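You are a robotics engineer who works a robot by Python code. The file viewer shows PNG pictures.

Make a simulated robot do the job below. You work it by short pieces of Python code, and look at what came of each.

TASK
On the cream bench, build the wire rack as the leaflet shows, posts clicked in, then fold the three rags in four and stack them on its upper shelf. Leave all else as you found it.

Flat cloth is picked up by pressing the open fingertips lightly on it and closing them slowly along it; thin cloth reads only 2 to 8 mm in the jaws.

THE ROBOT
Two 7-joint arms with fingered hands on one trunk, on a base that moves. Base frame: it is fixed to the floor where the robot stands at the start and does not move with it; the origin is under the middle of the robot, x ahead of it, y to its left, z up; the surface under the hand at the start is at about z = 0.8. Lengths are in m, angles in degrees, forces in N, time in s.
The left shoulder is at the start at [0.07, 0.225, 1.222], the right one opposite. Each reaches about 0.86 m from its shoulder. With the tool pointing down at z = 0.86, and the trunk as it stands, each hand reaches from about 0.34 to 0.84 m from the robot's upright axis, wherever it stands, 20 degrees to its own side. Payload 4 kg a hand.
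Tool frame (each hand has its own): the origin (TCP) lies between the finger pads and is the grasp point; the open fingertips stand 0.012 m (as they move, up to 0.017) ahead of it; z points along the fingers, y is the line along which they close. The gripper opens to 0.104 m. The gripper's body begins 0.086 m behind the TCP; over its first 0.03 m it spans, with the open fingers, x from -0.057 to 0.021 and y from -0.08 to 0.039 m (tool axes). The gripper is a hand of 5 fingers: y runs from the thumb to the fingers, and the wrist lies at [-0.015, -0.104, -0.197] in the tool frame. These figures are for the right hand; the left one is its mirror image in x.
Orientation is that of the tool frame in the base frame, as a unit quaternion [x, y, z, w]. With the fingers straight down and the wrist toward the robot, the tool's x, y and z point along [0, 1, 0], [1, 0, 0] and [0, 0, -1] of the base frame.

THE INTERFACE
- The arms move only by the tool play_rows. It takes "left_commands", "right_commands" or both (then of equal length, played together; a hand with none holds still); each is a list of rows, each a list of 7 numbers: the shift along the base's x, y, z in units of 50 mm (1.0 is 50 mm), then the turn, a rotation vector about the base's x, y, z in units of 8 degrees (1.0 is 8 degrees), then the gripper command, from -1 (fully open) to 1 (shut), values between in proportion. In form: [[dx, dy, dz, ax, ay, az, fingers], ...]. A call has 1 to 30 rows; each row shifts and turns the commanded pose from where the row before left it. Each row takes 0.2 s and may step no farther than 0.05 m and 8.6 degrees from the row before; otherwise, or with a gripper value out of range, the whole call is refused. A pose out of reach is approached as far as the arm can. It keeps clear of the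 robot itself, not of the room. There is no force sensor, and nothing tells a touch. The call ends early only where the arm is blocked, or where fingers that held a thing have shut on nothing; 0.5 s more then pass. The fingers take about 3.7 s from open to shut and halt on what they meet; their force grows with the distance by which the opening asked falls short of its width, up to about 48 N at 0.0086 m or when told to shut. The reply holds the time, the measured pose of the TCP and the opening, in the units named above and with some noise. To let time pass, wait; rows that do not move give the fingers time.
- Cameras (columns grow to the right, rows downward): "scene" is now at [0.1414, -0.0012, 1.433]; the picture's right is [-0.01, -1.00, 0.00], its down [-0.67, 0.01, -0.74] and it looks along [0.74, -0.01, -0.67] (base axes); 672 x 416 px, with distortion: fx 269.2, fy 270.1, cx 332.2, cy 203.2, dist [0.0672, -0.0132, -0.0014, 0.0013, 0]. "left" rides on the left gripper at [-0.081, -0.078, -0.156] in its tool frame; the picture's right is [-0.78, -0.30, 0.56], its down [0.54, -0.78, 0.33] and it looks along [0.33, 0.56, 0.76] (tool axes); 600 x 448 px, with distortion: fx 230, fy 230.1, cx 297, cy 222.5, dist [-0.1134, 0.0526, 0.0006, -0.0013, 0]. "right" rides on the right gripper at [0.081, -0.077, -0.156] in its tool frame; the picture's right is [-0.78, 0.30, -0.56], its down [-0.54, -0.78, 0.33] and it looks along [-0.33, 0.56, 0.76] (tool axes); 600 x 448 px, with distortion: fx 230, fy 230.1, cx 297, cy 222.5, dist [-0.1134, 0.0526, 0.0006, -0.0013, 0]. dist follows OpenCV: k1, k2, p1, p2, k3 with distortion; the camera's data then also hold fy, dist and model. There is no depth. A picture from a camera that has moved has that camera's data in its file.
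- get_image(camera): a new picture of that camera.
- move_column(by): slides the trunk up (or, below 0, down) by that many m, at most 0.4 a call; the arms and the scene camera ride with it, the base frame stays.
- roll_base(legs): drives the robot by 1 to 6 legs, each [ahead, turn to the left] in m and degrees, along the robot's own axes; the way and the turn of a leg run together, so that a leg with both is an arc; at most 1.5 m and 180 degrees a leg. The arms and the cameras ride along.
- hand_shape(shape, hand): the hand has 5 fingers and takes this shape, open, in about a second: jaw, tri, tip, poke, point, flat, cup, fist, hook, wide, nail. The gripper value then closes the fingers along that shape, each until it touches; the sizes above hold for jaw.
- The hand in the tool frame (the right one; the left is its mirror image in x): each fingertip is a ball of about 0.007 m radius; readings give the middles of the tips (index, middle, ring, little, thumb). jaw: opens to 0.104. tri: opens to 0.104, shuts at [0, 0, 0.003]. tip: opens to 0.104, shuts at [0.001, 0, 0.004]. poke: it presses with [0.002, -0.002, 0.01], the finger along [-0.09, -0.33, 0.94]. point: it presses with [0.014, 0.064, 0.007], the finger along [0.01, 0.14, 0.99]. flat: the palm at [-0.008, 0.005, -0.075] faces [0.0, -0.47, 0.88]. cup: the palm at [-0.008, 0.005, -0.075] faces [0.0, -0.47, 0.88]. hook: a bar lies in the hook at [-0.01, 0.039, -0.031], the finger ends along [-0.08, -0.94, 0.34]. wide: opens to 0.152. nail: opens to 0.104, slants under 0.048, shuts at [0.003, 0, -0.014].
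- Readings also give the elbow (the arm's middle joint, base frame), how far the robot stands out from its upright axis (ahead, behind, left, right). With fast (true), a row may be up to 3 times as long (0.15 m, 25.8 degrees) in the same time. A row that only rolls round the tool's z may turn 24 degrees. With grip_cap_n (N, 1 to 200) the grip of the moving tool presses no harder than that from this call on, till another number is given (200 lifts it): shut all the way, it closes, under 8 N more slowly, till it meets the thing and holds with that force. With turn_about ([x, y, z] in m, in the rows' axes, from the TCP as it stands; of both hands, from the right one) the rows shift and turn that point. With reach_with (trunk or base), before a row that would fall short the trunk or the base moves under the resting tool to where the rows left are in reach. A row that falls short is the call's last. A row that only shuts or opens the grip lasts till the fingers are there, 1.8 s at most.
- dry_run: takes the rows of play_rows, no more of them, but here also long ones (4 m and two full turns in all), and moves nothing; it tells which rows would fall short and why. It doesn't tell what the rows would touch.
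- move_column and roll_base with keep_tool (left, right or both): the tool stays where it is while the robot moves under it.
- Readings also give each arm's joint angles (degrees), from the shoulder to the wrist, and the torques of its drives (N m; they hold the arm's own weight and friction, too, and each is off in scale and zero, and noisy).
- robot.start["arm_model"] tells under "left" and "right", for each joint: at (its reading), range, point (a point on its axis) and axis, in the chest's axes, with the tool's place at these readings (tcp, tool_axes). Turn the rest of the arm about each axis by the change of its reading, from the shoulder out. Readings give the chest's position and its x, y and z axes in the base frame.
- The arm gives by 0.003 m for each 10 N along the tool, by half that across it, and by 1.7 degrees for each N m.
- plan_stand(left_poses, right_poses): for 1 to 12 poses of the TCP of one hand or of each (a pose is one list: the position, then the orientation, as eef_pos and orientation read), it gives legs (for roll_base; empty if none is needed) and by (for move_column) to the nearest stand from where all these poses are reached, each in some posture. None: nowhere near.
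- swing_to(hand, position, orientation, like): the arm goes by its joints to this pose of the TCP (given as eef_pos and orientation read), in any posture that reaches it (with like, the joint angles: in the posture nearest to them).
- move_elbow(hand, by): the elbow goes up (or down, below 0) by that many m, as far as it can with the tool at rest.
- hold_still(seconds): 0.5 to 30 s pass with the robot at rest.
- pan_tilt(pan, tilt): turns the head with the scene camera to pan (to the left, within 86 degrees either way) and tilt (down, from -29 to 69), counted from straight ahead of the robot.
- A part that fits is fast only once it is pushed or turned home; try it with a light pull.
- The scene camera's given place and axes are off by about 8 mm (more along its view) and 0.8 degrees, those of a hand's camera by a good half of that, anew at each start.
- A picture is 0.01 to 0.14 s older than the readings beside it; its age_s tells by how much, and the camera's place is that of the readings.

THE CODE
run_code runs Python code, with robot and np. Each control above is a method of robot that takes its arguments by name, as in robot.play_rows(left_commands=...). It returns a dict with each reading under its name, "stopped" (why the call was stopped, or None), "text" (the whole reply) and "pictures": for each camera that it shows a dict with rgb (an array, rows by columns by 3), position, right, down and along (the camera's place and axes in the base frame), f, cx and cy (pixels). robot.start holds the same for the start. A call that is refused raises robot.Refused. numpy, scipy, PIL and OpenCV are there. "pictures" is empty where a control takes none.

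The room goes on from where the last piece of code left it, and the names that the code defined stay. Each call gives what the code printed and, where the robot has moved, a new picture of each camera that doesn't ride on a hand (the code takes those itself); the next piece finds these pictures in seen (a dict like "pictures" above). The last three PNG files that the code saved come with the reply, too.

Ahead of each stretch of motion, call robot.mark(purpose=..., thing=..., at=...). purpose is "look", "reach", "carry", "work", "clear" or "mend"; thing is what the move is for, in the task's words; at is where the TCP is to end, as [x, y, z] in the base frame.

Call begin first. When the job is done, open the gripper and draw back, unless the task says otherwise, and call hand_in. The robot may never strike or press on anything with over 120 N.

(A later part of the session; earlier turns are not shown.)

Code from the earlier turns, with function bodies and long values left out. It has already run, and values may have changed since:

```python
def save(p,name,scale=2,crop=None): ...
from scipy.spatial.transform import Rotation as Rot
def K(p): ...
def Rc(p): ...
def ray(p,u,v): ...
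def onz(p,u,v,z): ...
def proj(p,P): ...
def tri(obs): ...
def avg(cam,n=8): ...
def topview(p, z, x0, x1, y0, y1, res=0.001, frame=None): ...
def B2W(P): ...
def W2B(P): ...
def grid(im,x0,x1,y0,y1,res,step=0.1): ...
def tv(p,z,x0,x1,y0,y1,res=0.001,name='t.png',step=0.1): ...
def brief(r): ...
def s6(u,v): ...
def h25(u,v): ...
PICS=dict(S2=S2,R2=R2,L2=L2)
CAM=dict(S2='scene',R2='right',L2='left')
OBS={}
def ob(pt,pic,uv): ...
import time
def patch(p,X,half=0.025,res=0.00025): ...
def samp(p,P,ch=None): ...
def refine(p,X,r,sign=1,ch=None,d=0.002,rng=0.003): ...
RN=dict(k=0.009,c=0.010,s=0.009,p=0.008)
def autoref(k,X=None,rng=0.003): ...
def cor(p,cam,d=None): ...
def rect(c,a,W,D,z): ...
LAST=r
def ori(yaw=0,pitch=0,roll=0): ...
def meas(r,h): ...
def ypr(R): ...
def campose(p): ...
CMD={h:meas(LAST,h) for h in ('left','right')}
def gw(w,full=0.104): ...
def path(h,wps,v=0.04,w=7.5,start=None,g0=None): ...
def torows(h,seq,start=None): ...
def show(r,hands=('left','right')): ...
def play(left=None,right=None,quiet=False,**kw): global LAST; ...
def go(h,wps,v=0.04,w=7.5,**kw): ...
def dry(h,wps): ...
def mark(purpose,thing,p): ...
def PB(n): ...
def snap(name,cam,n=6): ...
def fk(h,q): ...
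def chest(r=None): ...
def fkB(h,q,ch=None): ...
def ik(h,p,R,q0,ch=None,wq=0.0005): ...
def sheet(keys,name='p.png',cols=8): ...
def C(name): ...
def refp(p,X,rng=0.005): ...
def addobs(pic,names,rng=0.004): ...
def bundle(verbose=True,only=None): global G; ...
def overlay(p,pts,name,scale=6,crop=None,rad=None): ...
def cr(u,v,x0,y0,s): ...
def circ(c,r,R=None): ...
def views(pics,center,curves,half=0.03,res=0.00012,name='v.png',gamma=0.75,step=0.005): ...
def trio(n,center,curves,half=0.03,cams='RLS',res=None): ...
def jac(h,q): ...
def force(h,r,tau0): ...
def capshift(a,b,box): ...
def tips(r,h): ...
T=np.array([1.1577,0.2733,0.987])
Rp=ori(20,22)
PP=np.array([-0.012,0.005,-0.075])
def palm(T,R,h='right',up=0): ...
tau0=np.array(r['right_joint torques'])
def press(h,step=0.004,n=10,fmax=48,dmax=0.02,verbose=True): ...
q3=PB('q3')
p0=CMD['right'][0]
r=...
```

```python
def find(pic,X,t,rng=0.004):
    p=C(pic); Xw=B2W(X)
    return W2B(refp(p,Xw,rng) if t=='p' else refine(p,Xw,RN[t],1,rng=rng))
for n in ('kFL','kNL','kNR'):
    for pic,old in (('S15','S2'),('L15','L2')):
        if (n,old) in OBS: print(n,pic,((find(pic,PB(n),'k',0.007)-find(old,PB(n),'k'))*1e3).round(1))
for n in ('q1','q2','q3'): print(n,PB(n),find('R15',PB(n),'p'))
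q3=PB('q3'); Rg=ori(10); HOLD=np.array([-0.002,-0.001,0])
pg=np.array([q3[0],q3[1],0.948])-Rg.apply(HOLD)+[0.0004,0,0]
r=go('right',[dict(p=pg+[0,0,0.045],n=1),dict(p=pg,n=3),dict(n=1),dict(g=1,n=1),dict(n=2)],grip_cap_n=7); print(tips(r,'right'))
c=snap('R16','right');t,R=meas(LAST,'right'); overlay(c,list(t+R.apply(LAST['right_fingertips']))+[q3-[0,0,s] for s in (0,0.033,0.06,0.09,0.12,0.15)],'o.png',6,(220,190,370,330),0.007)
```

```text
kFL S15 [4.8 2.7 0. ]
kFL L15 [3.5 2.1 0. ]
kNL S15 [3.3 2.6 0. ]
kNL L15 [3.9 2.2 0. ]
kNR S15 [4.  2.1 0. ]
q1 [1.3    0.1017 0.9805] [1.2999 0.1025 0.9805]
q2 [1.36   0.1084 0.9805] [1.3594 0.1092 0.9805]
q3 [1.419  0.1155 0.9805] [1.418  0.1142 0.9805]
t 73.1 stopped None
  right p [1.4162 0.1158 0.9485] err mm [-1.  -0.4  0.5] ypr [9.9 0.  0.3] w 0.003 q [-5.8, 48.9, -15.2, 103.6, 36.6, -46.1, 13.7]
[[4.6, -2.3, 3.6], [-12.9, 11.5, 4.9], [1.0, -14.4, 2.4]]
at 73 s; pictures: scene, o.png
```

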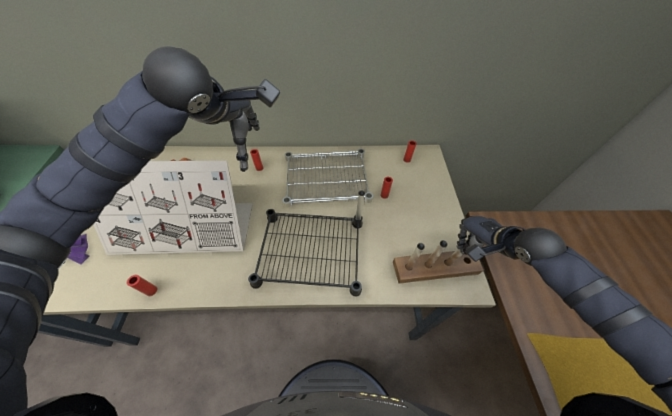

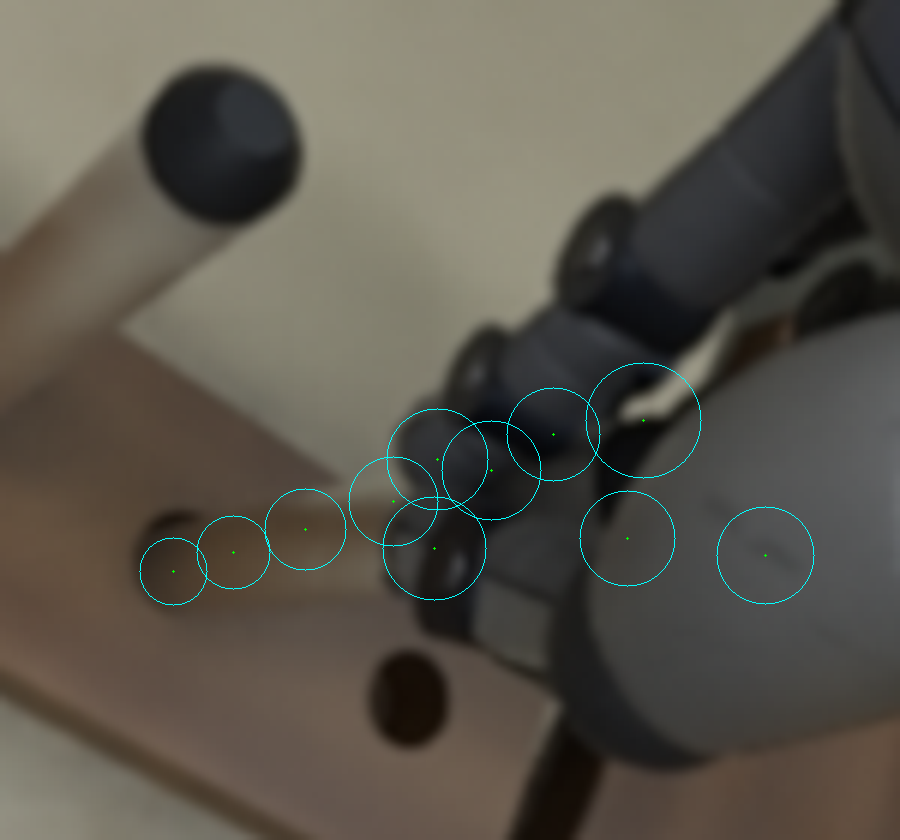

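```python
mark('mend','post',pg+[0.003,0,0])
r=go('right',[dict(p=CMD['right'][0]+[0.0035,0.0005,0],g=gw(0.04),gnow=True,n=3),dict(n=2)]); print(tips(r,'right'))
time.sleep(1.5)
c=snap('R17','right');t,R=meas(LAST,'right'); overlay(c,list(t+R.apply(LAST['right_fingertips']))+[q3-[0,0,s] for s in (0,0.033,0.06,0.09,0.12,0.15)],'o.png',6,(220,190,370,330),0.007)
views(['R17'],q3,[(circ(q3,0.0045),(0,255,0)),(circ(q3-[0,0,0.007],0.009),(0,255,0))],name='w.png',gamma=0.5,half=0.02,res=0.0001)
```

```text
t 74.6 stopped None
  right p [1.4194 0.1169 0.9483] err mm [-1.4  0.3  0.3] ypr [9.9 0.  0.3] w 0.0395 q [-5.6, 49.2, -15.2, 103.1, 37.3, -45.8, 13.3]
[[5.6, 27.5, 4.0], [-10.4, 26.5, 4.4], [-0.7, -28.2, 3.1]]
at 75 s; pictures: scene, o.png, w.png
```

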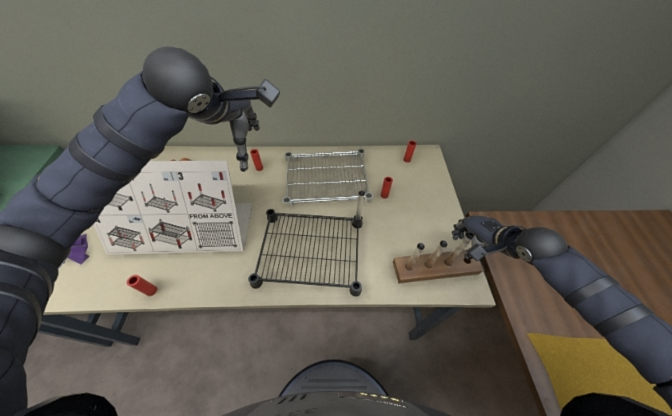

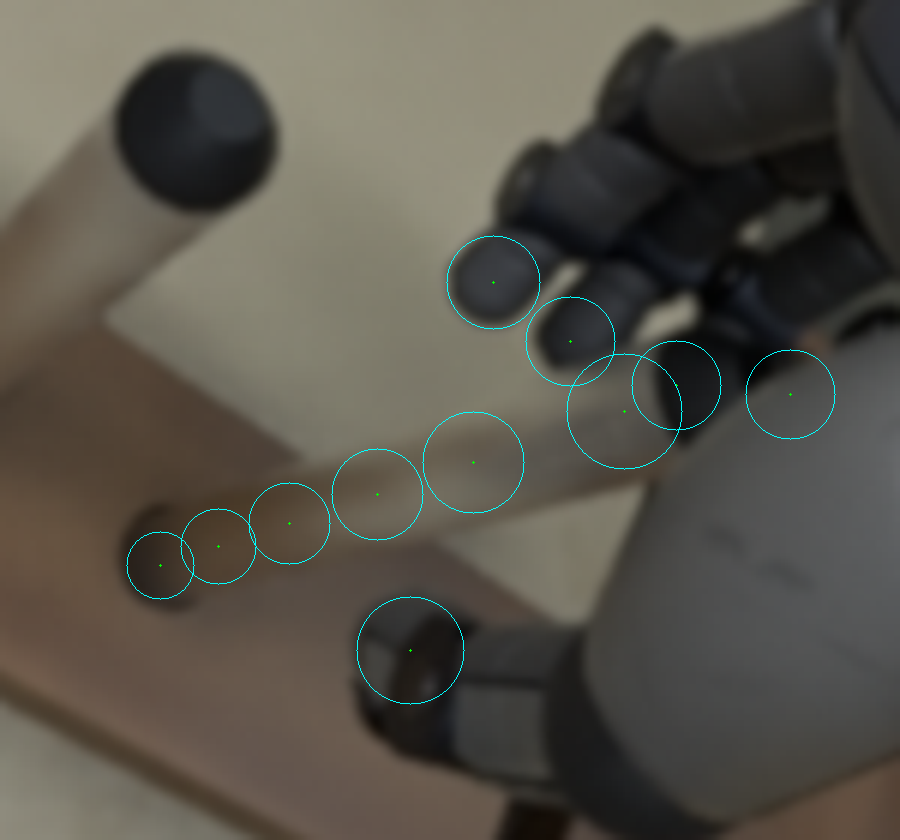

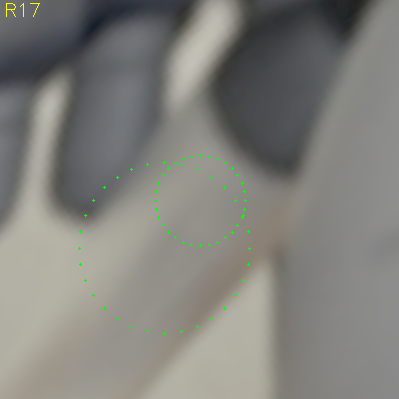

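```python
def align(R,z):
    z0=R.apply([0,0,1]); z=np.array(z)/np.linalg.norm(z); a=np.cross(z0,z); s=np.linalg.norm(a)
    return Rot.from_rotvec(a/s*np.arcsin(s))*R if s>1e-9 else R
T=np.array([1.4325,0.1311,0.9798]); z=np.array([-0.0140,-0.0162,-0.175]); z/=np.linalg.norm(z); Rg=align(ori(10),z)
pg=T+0.033*z-Rg.apply([0.0,-0.001,0])+[0.001,0,0]
r=go('right',[dict(p=pg,R=Rg,n=3),dict(g=gw(0.028),n=1),dict(n=1)]); print(tips(r,'right'))
c=snap('R18','right');t,R=meas(LAST,'right'); overlay(c,list(t+R.apply(LAST['right_fingertips']))+[T+z*s for s in (0,0.033,0.06,0.09,0.12,0.15)],'o.png',6,(220,190,370,330),0.007)
print('post in tool',R.inv().apply(T+0.036*z-t))
views(['R17','R18'],T,[(circ(T,0.0045),(0,255,0)),(circ(T+0.007*z,0.009),(0,255,0))],name='w.png',gamma=0.5,half=0.02,res=0.0001)
```

```text
t 77.0 stopped None
  right p [1.4301 0.1294 0.9476] err mm [-0.6  0.3  0.6] ypr [10.2 -4.3  5.3] w 0.0281 q [1.1, 50.7, -17.8, 96.2, 50.2, -48.4, 6.8]
[[6.8, 21.3, 3.5], [-10.7, 21.5, 4.3], [0.3, -22.4, 2.7]]
post in tool [ 0.0004 -0.0012  0.0037]
at 77 s; pictures: scene, o.png, w.png
```

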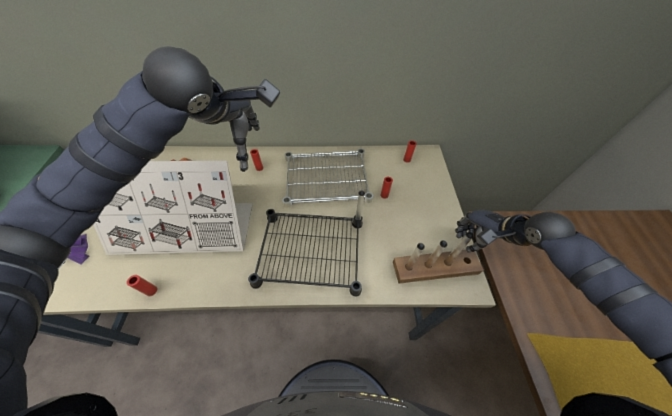

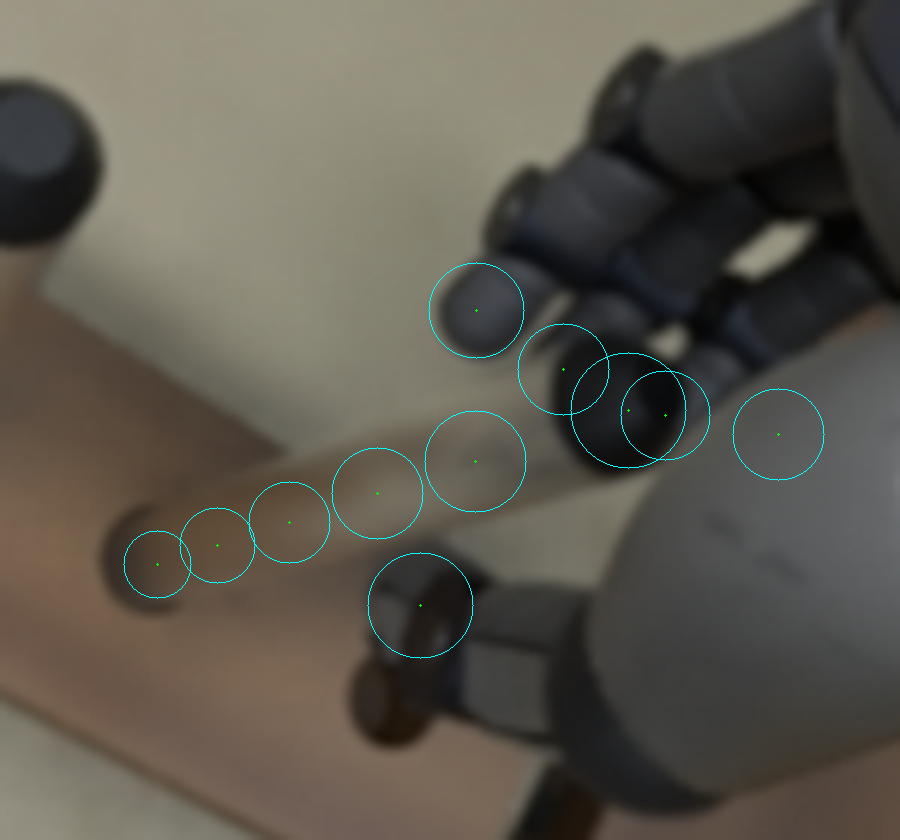

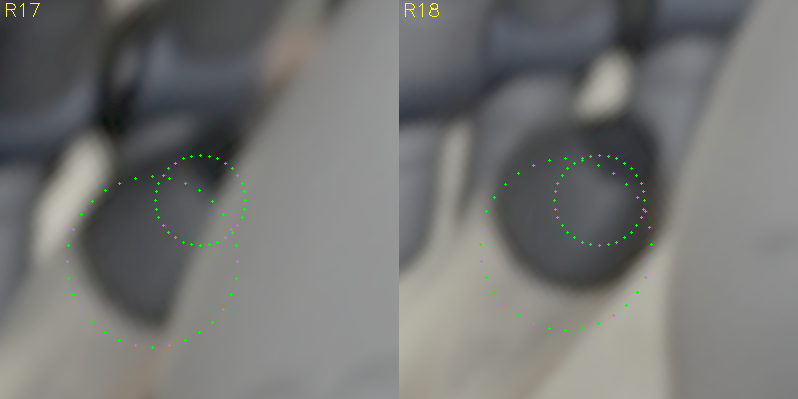

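```python
r=go('right',[dict(p=CMD['right'][0]+[0.001,0.002,0],g=gw(0.022),n=1),dict(g=gw(0.0185),n=1),dict(g=gw(0.015),n=1)],grip_cap_n=5); print(tips(r,'right'))
def center3(r,h):
    P=np.array(r[h+'_fingertips'])[[0,1,4],:2]; A=2*(P[1:]-P[0]); b=(P[1:]**2).sum(1)-(P[0]**2).sum(); c=np.linalg.solve(A,b); return c,np.linalg.norm(P[0]-c)
print(center3(r,'right'))
c_,rad=center3(r,'right')
if abs(c_[0]+0.002)<0.003:
    r=go('right',[dict(g=1,n=1),dict(n=1)],grip_cap_n=7); print(tips(r,'right'),center3(r,'right'))
c=snap('R19','right');t,R=meas(LAST,'right'); overlay(c,list(t+R.apply(LAST['right_fingertips']))+[t+R.apply([-0.002,-0.001,s]) for s in (-0.033,0,0.03,0.06,0.09,0.12)],'o.png',6,(220,190,370,330),0.007)
```

```text
t 78.4 stopped None
  right p [1.4306 0.1312 0.9471] err mm [-1.1  0.2  0.1] ypr [10.2 -4.3  5.3] w 0.0198 q [1.5, 50.5, -18.0, 95.8, 50.4, -48.4, 6.5]
[[5.9, 15.4, 3.0], [-11.2, 15.1, 3.3], [-0.3, -13.6, 1.8]]
(array([-0.0024,  0.002 ]), np.float64(0.015758490470325886))
t 79.0 stopped None
  right p [1.4306 0.1312 0.9472] err mm [-1.1  0.2  0.2] ypr [10.2 -4.3  5.3] w 0.0175 q [1.5, 50.5, -18.0, 95.8, 50.4, -48.5, 6.5]
[[6.2, 15.3, 4.0], [-10.7, 13.2, 3.6], [-0.1, -13.0, 2.7]] (array([-0.0007,  0.002 ]), np.float64(0.015003833044480573))
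at 79 s; pictures: scene, o.png
```

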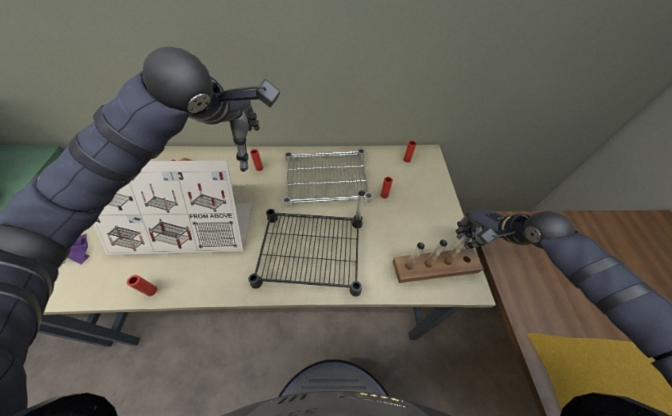

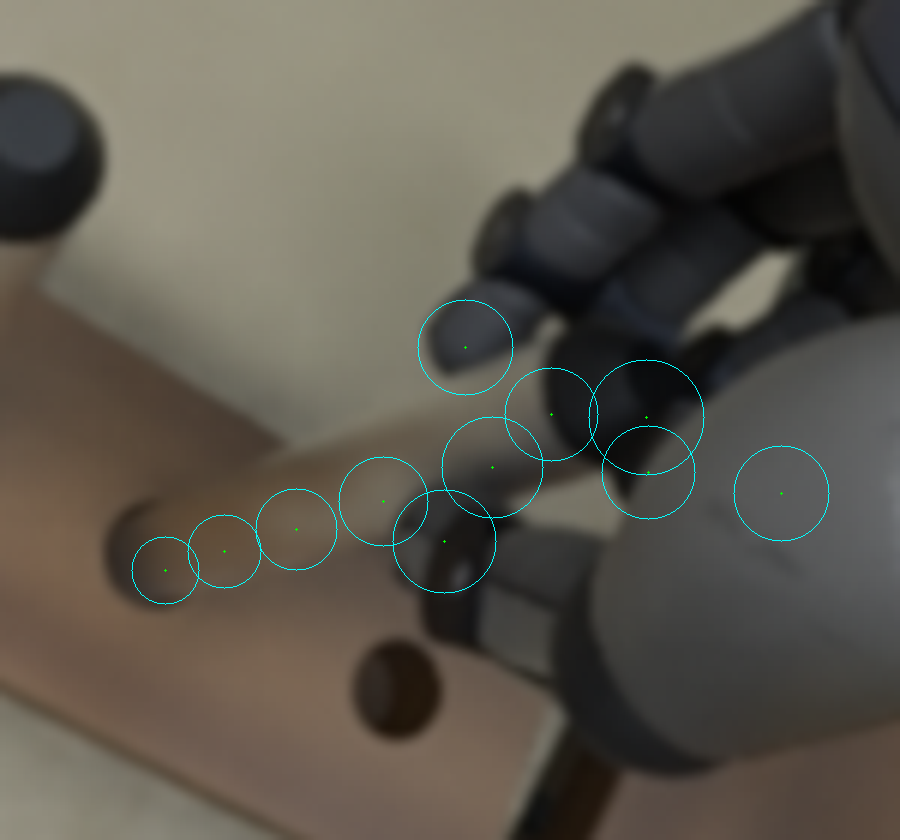

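```python
SH=np.array([0.0039,0.0022,0]); KK={n:PB('k'+n)+SH for n in ('FL','FR','NL','NR')}
k=KK['NR']; p0=CMD['right'][0]; Rk=ori(20)
mark('carry','post',[k[0],k[1],0.955])
pr=path('right',[dict(p=p0-0.04*z,v=0.014),dict(p=[1.43,0.11,1.02],R=ori(12,-2,2),n=2),dict(p=[1.41,0.05,1.022],R=ori(14)),dict(p=[k[0]+0.03,k[1],1.015],R=Rk),dict(p=np.array([k[0],k[1],1.002])-Rk.apply([-0.001,0,0]),n=2),dict(n=1)])
pl=path('left',[dict(p=[0.97,0.16,1.13],R=ori(-50),g=gw(0.045),n=len(pr)-2)])
r=play(left=pl,right=pr); print(tips(r,'right'),center3(r,'right'))
t,R=meas(LAST,'right'); b=t+R.apply([-0.001,0.0,0.142]); print(b,k)
trio(20,k,[(circ(k,0.0095),(0,255,0)),(circ(k,0.0145),(0,255,0)),(circ(b,0.009),(255,0,255))])
save(C('L20'),'l.png',2)
```

```text
t 82.7 stopped None
  left p [0.9702 0.16   1.1294] err mm [ 0.2 -0.  -0.6] ypr [-49.9  -0.1   0.1] w 0.0445 q [43.3, 40.6, -49.0, 113.4, 56.5, -71.0, 6.0]
  right p [1.1349 0.044  1.0025] err mm [-1.5  0.3  0.5] ypr [19.9  0.   0. ] w 0.0152 q [1.0, 21.3, -40.7, 124.6, 0.6, -77.2, 27.2]
[[6.2, 15.3, 4.0], [-10.9, 12.8, 3.0], [-0.1, -13.0, 2.7]] (array([-0.0006,  0.002 ]), np.float64(0.014966364471156998))
[1.1358 0.0443 0.8605] [1.1374 0.044  0.844 ]
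at 83 s; pictures: scene, v.png, l.png
```

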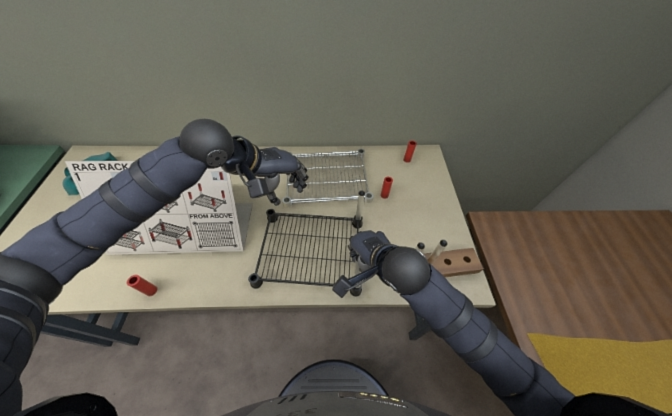

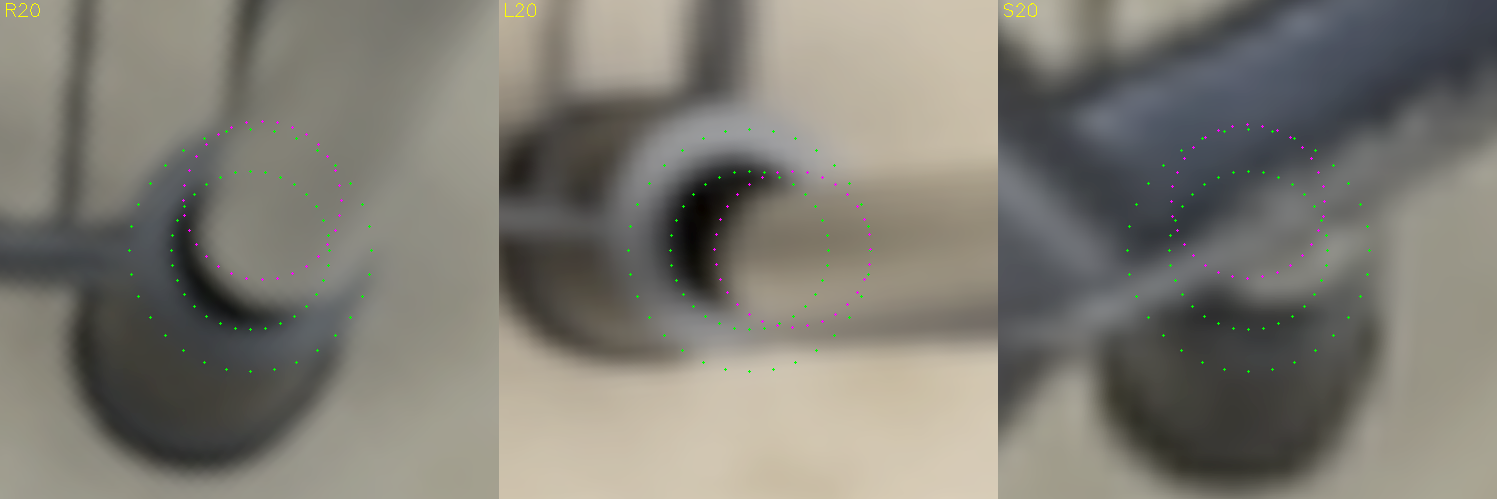

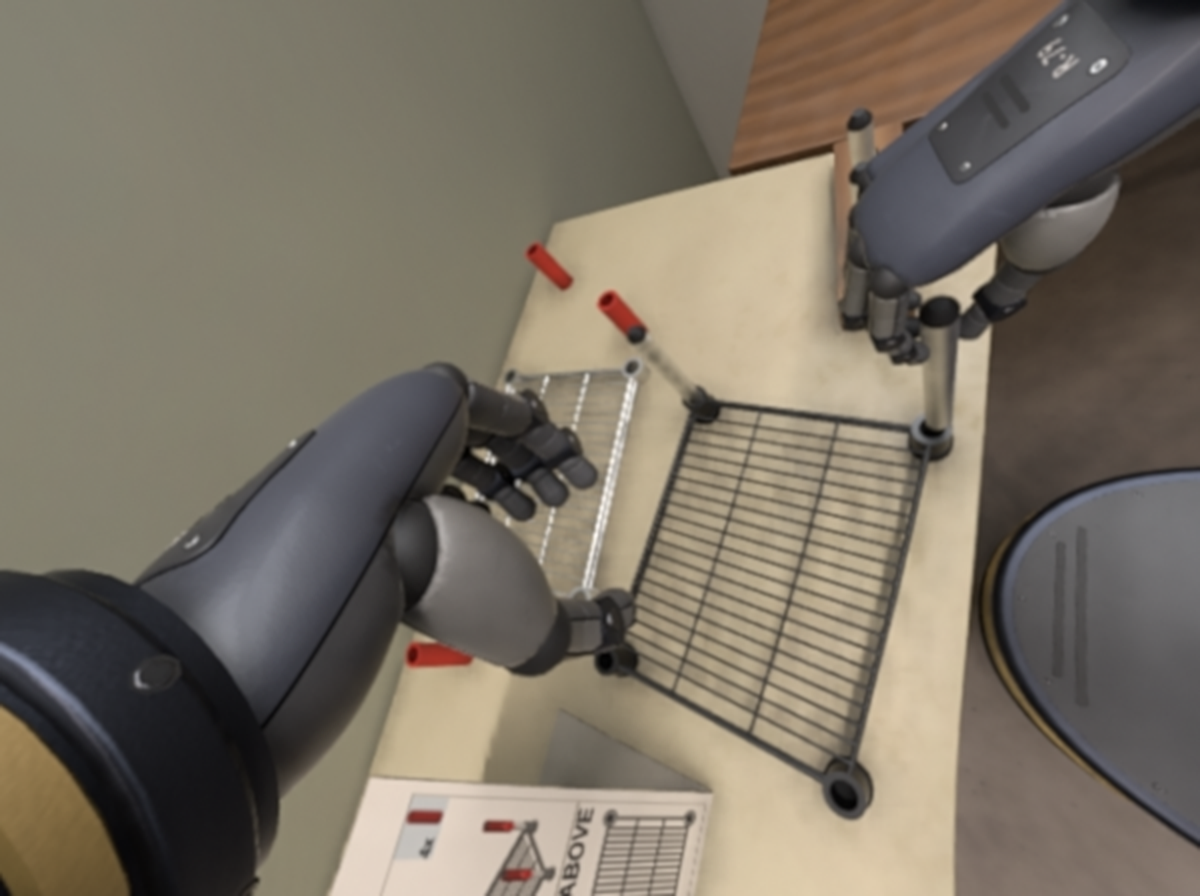

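```python
def upright(h,bot,grip,target):
    t,R=meas(LAST,h); d=np.array(bot)-grip; d/=np.linalg.norm(d); a=np.cross(d,[0,0,-1.]); s=np.linalg.norm(a); Q=Rot.from_rotvec(a/s*np.arcsin(s))
    tn=np.array(target)-Q.apply(np.array(bot)-t)
    return CMD[h][0]+(tn-t),Q*CMD[h][1]
bot=b+[0.0014,-0.0038,0]; grip=t+R.apply([-0.0006,0.002,0.004])
p1_,R1_=upright('right',bot,grip,[k[0],k[1],0.850]); print(p1_,ypr(R1_))
r=go('right',[dict(p=p1_,R=R1_,n=2),dict(n=1),dict(p=p1_-[0,0,0.02],v=0.004)])
c=avg('right',3); print('slip',capshift(PICS['R20'],c,(308,246,326,266)),tips(r,'right'))
trio(21,k,[(circ(k,0.0095),(0,255,0)),(circ(k,0.0145),(0,255,0))],cams='RL')
```

```text
[1.1391 0.0414 0.9915] [19.9963  2.5105  0.1708]
t 84.6 stopped None
  right p [1.1382 0.0414 0.9717] err mm [-0.9 -0.   0.2] ypr [20.   2.4  0.3] w 0.0144 q [-2.8, 22.9, -40.9, 121.1, -2.4, -67.9, 28.5]
slip (0.0, 0.5, 0.99) [[6.2, 15.3, 4.0], [-10.9, 12.8, 3.0], [0.8, -13.2, 1.3]]
at 85 s; pictures: scene, v.png
```

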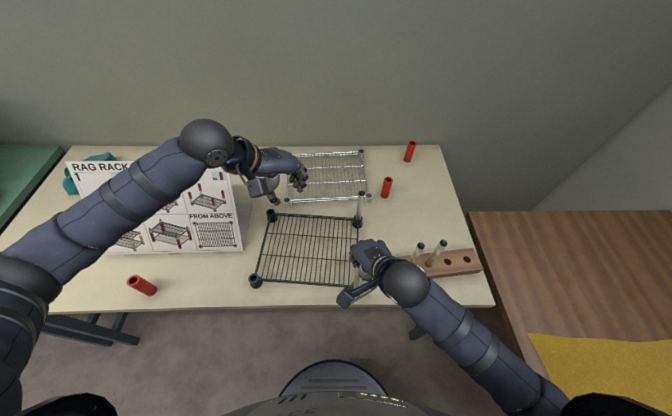

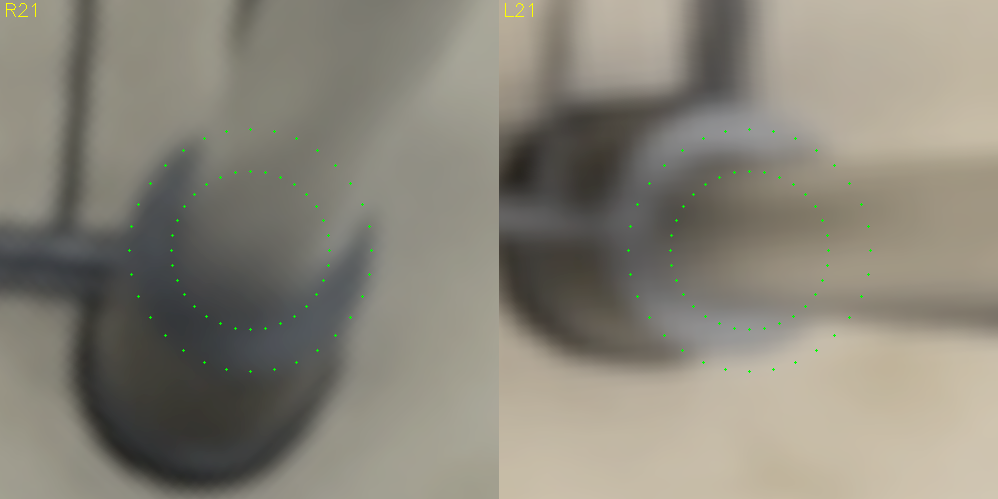

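```python
def seat(h,zs,cap,ref,box,tau0):
    p0=CMD[h][0]
    for zz in zs:
        r=go(h,[dict(p=[p0[0],p0[1],zz],v=0.005)],quiet=True,grip_cap_n=cap); c=avg(h,3); p,_=meas(r,h)
        print(zz,p,'defl',round((p[2]-zz)*1e3,1),'F',force(h,r,tau0).round(1),'slip',capshift(ref,c,box),tips(r,h))
        if r['stopped'] or abs(center3(r,h)[0][0])>0.008: break
    return c
tau0=np.array(LAST['right_joint torques']); mark('work','post',CMD['right'][0]-[0,0,0.02])
c=seat('right',[0.957],7,PICS['R21'],(308,246,322,266),tau0)
c=seat('right',[0.953,0.950,0.947,0.944],14,PICS['R21'],(308,246,322,266),tau0)
snap('L22','left'); snap('R22','right')
```

```text
0.957 [1.1379 0.0412 0.9575] defl 0.5 F [-0.2  0.3 -0.6] slip (0.25, 0.5, 0.99) [[6.2, 15.3, 4.0], [-10.9, 12.8, 3.0], [0.4, -12.5, 1.6]]
0.953 [1.1378 0.0416 0.955 ] defl 2.0 F [-0.3  0.4  3.4] slip (0.75, -1.0, 0.99) [[7.7, 15.4, 3.5], [-10.9, 12.8, 3.0], [0.1, -12.1, 1.7]]
0.95 [1.1373 0.0422 0.9543] defl 4.3 F [-0.1 -0.8 11. ] slip (1.25, -2.0, 0.99) [[7.7, 15.4, 3.5], [-10.9, 12.8, 3.0], [-0.2, -11.2, 3.0]]
0.947 [1.137  0.0422 0.9537] defl 6.7 F [-1.5  0.7 15. ] slip (2.0, -2.5, 0.98) [[7.1, 15.4, 3.8], [-11.1, 12.8, 4.0], [-0.2, -10.9, 2.1]]
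0.944 [1.1368 0.0422 0.9514] defl 7.4 F [-1.   0.3 18.5] slip (2.5, -3.5, 0.96) [[6.1, 15.9, 4.2], [-11.7, 12.1, 4.1], [0.7, -10.8, 2.1]]
at 88 s; pictures: scene
```

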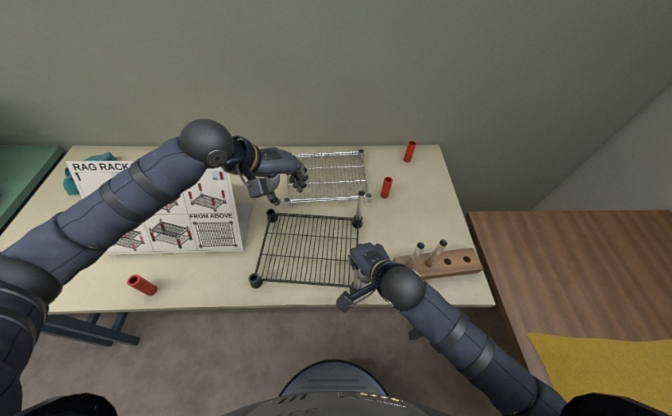

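```python
def pull(h,z0,ref,sbox,up=0.007):
    p0=CMD[h][0]; r=go(h,[dict(p=[p0[0],p0[1],z0+up],v=0.005)],quiet=True,grip_cap_n=10); c=avg(h,3); p,_=meas(r,h)
    print('pull',p,'defl',round((p[2]-z0-up)*1e3,1),'F',force(h,r,tau0).round(1),'socket shift in hand picture',capshift(ref,c,sbox),tips(r,h))
    return c
c=pull('right',0.952,PICS['R22'],(222,270,262,305)); snap('L23','left')
print('socket in left picture',capshift(PICS['L22'],PICS['L23'],(452,208,480,232)), 'expected for 5 mm lift',np.diff(proj(C('L22'),B2W([k,k+[0,0,0.005]])),axis=0), 'if loose, in hand picture',np.diff(proj(C('R22'),B2W([k,k-[0,0,0.007]])),axis=0))
save(np.hstack([PICS['R22']['rgb'][230:320,200:340],c['rgb'][230:320,200:340]]),'r.png',5)
```

```text
pull [1.1384 0.041  0.9594] defl 0.4 F [-0.3  0.5  0.8] socket shift in hand picture (-2.0, -2.0, 0.98) [[5.9, 14.9, 3.8], [-10.7, 11.7, 2.8], [0.0, -11.8, 2.4]]
socket in left picture (0.75, 0.0, 0.99) expected for 5 mm lift [[ 0.1365 -1.0795]] if loose, in hand picture [[-2.3149  0.9323]]
at 89 s; pictures: scene, r.png
```

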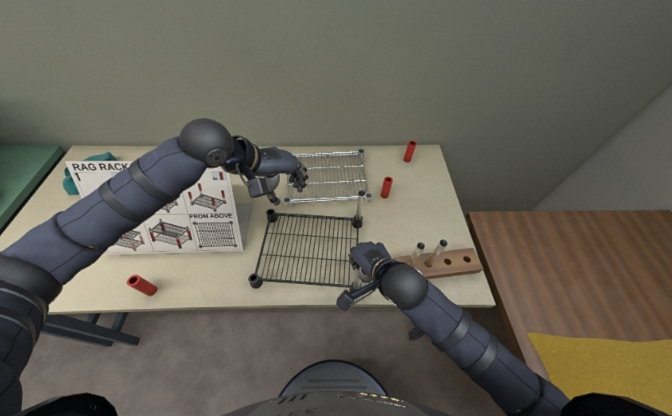

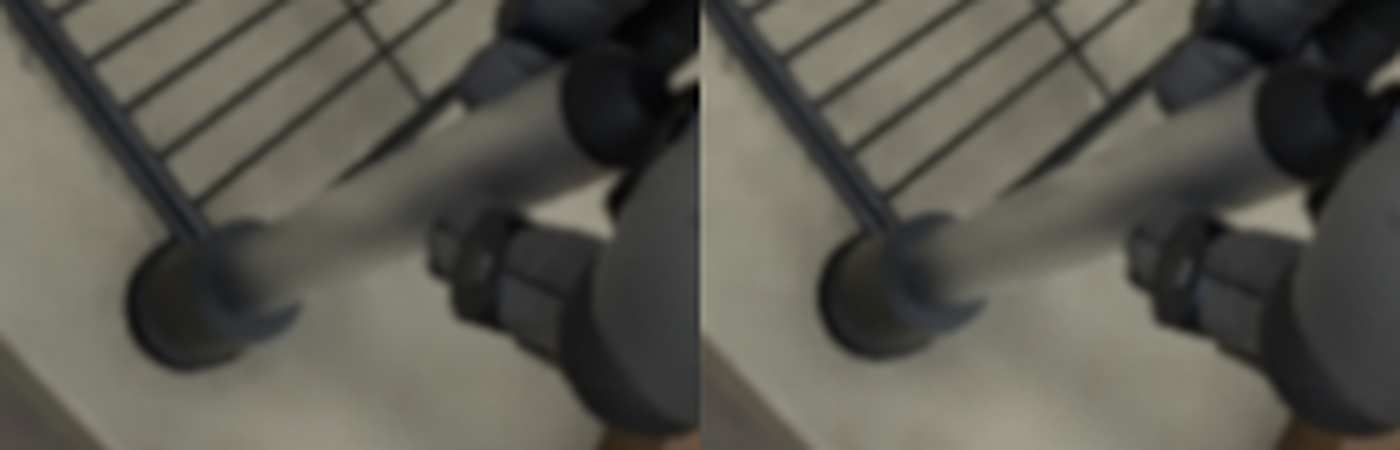

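```python
mark('work','post',[1.139,0.0414,0.952])
p0=CMD['right'][0]
r=go('right',[dict(p=[p0[0],p0[1],0.989],v=0.01),dict(n=1)],grip_cap_n=7); print(tips(r,'right'))
t,R=meas(LAST,'right'); b=np.array([k[0],k[1],0.849])
trio(24,k,[(circ(k,0.0095),(0,255,0)),(circ(k,0.0145),(0,255,0)),(circ(b,0.009),(255,0,255))],cams='RL')
```

```text
t 89.8 stopped None
  right p [1.1383 0.0416 0.9897] err mm [-0.8  0.1  0.7] ypr [20.   2.5  0.1] w 0.0133 q [-1.6, 23.1, -41.0, 123.9, -1.5, -71.2, 28.5]
[[5.6, 15.4, 3.7], [-10.7, 11.7, 2.8], [0.6, -13.0, 3.3]]
at 90 s; pictures: scene, v.png
```

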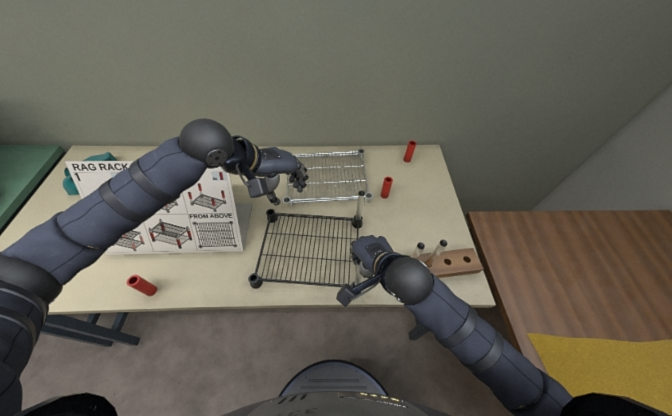

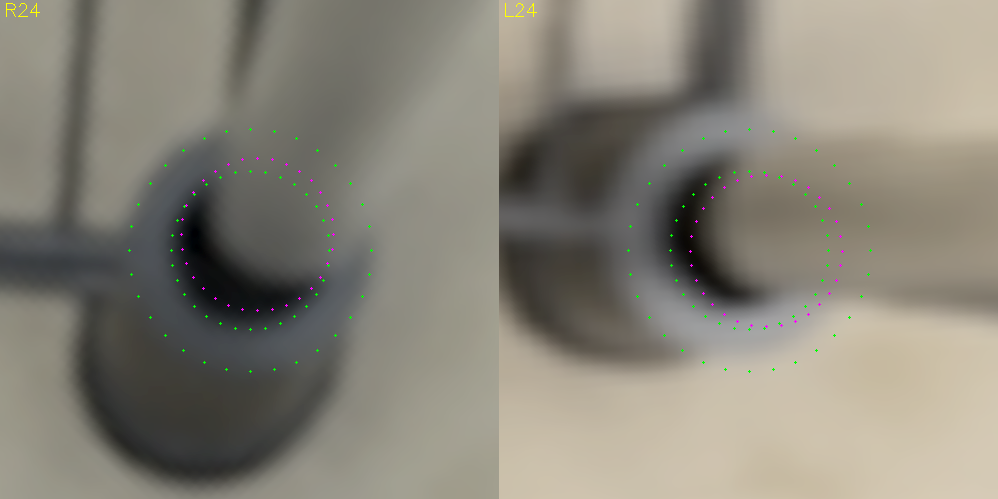

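```python
bot=b+[0.0021,0.0018,0]; c_,_=center3(LAST,'right'); grip=t+R.apply([c_[0],c_[1],0.004])
p1_,R1_=upright('right',bot,grip,[k[0]+0.0002,k[1]+0.0002,0.848]); print(p1_,ypr(R1_))
r=go('right',[dict(p=p1_,R=R1_,n=1),dict(n=1),dict(p=p1_-[0,0,0.012],v=0.004),dict(p=[p1_[0],p1_[1],0.960],v=0.008)])
c=avg('right',3); print('slip',capshift(PICS['R24'],c,(308,246,326,266)),tips(r,'right'),force('right',r,tau0))
trio(25,k,[(circ(k,0.0095),(0,255,0)),(circ(k,0.0145),(0,255,0))],cams='RL')
```

```text
[1.1392 0.0424 0.9881] [19.9544  1.8038  1.2832]
t 91.7 stopped None
  right p [1.138  0.0426 0.9602] err mm [-1.2  0.2  0.2] ypr [20.   1.9  1.3] w 0.0129 q [-2.7, 23.2, -40.8, 119.1, -1.0, -65.7, 28.8]
slip (0.5, 0.0, 1.0) [[5.6, 15.4, 3.7], [-10.7, 11.7, 2.8], [0.6, -13.0, 3.3]] [-0.0319  0.0663 -0.1397]
at 92 s; pictures: scene, v.png
```

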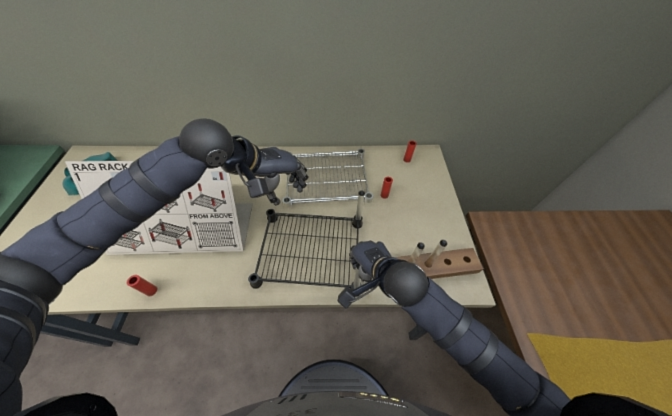

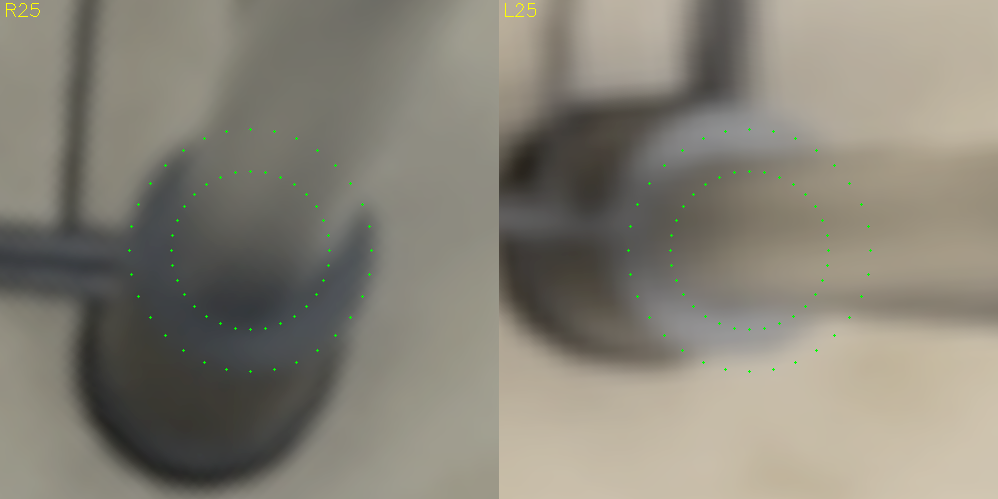

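```python
c=seat('right',[0.953],7,PICS['R25'],(308,246,322,266),tau0)
c=seat('right',[0.946,0.940],24,PICS['R25'],(308,246,322,266),tau0)
snap('L26','left',3); snap('R26','right',3)
zs=meas(LAST,'right')[0][2]
c=pull('right',zs,PICS['R26'],(222,270,262,305),up=0.008); snap('L27','left',3)
print('socket in left picture',capshift(PICS['L25'],PICS['L27'],(452,208,480,232)))
save(np.hstack([PICS['R26']['rgb'][230:320,200:340],c['rgb'][230:320,200:340]]),'r.png',5)
```

```text
0.953 [1.1378 0.0431 0.9535] defl 0.5 F [-0.9  1.4 -1.4] slip (0.0, -0.25, 1.0) [[5.6, 15.4, 3.7], [-10.7, 11.7, 2.8], [0.6, -13.0, 3.3]]
0.946 [1.1375 0.0434 0.9516] defl 5.6 F [-1.4  0.9 11.7] slip (2.25, -3.25, 0.97) [[5.0, 15.7, 3.9], [-12.0, 11.5, 4.3], [-2.4, -10.2, 1.6]]
0.94 [1.1376 0.0432 0.95  ] defl 10.0 F [ 2.2 -3.5 24. ] slip (2.5, -2.25, 0.99) [[6.2, 14.7, 3.6], [-12.2, 11.1, 4.7], [0.0, -10.4, 2.3]]
pull [1.138  0.0424 0.9569] defl -1.1 F [ 0.1  1.  -5.8] socket shift in hand picture (-1.5, -2.25, 0.99) [[6.6, 15.4, 4.5], [-12.2, 11.1, 4.7], [0.0, -10.4, 2.3]]
socket in left picture (1.25, 0.25, 0.98)
at 95 s; pictures: scene, r.png
```

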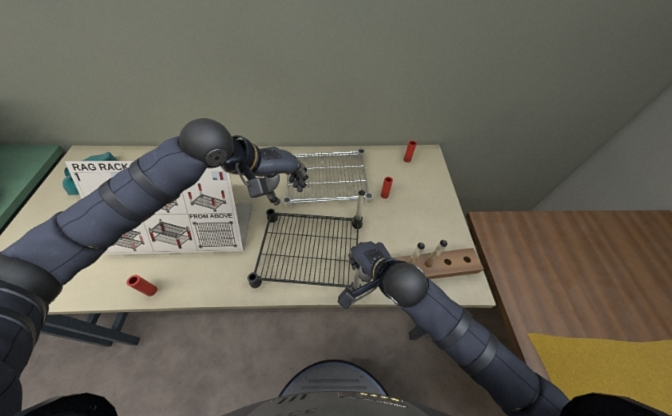

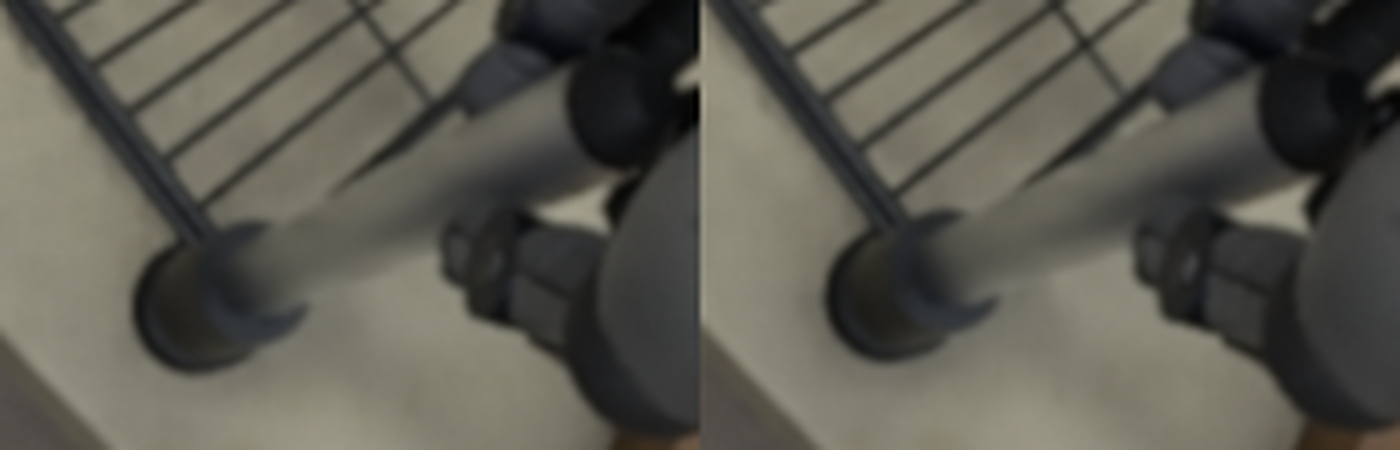

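```python
R27=c
c=pull('right',0.958,R27,(222,270,262,305),up=0.006); snap('L28','left',3)
print('socket in left picture',capshift(PICS['L27'],PICS['L28'],(452,208,480,232)))
save(np.hstack([R27['rgb'][230:320,200:340],c['rgb'][230:320,200:340]]),'r.png',5)
```

```text
pull [1.1377 0.0434 0.9632] defl -0.8 F [-2.6  3.8 -7.8] socket shift in hand picture (-2.0, 1.5, 0.99) [[6.6, 15.4, 4.5], [-12.2, 11.1, 4.7], [0.0, -10.4, 2.3]]
socket in left picture (1.5, -0.5, 0.98)
at 96 s; pictures: scene, r.png
```

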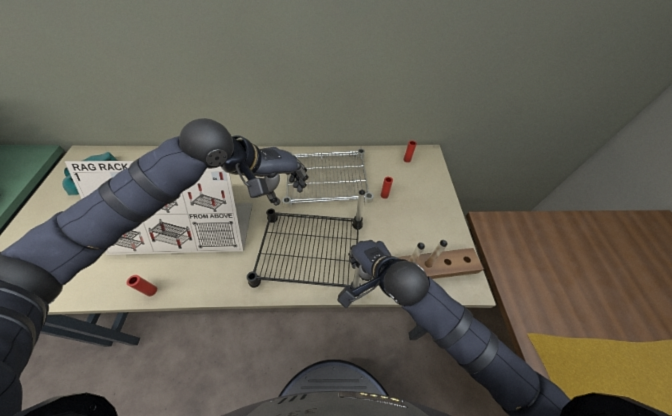

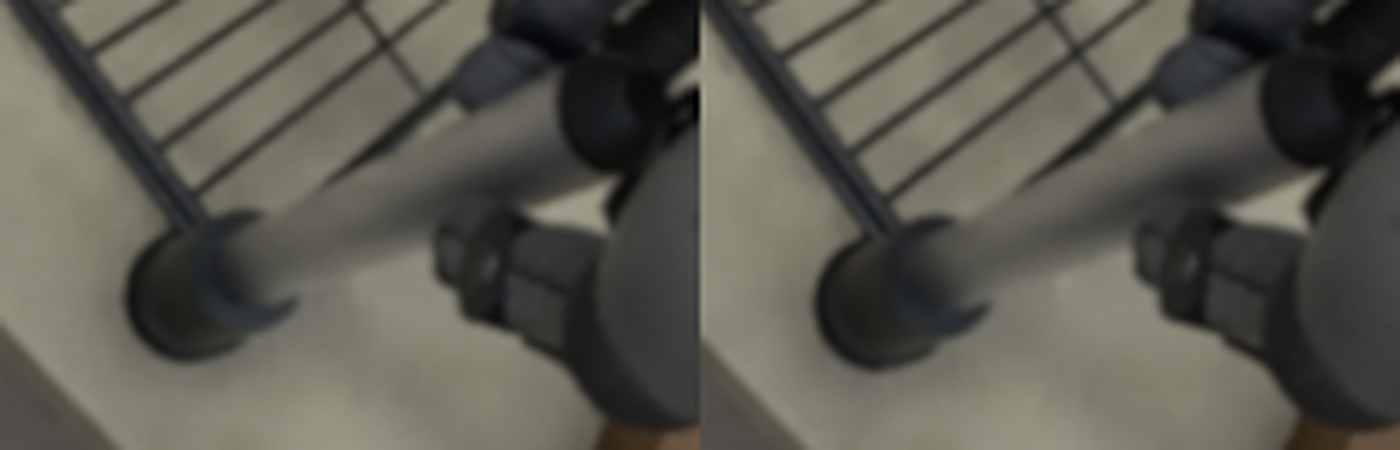

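```python
PICS['R28']=c; CAM['R28']='right'; PICS['R27']=R27; CAM['R27']='right'; snap('S28','scene')
ur=proj(C('R25'),B2W(k))[0]; ul=proj(C('L25'),B2W(k+[-0.0005,0.0022,0]))[0]
X0=W2B(tri([(C('R25'),*ur),(C('L25'),*ul)])[0])
for a,b_ in (('R26','L26'),('R27','L27'),('R28','L28'),('R22','L22')):
    s1=capshift(PICS['R25'],PICS[a],(222,270,258,303)); s2=capshift(PICS['L25'],PICS[b_],(452,208,480,232))
    X,res=tri([(C(a),*(ur+s1[:2])),(C(b_),*(ul+s2[:2]))]); print(a,((W2B(X)-X0)*1e3).round(1),res,s1,s2)
save(np.hstack([PICS[n]['rgb'][130:420,290:500] for n in ('L25','L28')]),'l.png',3.5)
```

```text
R26 [ 0.3  0.2 -2. ] [array([0.7, 0.2]), array([0.2, 0.5])] (1.75, 0.75, 0.98) (-1.25, 0.25, 0.99)
R27 [-1.8 -1.4  3.1] [array([0.3, 0.1]), array([0.1, 0.2])] (0.25, -1.25, 0.98) (1.25, 0.25, 0.98)
R28 [-2.8 -3.3  9. ] [array([0., 0.]), array([0., 0.])] (-1.5, 0.0, 0.96) (2.75, -0.25, 0.96)
R22 [ 0.2 -0.2 -2. ] [array([0.7, 0.2]), array([0.2, 0.4])] (0.5, 0.5, 0.98) (-0.75, 0.0, 0.99)
at 96 s; pictures: l.png
```

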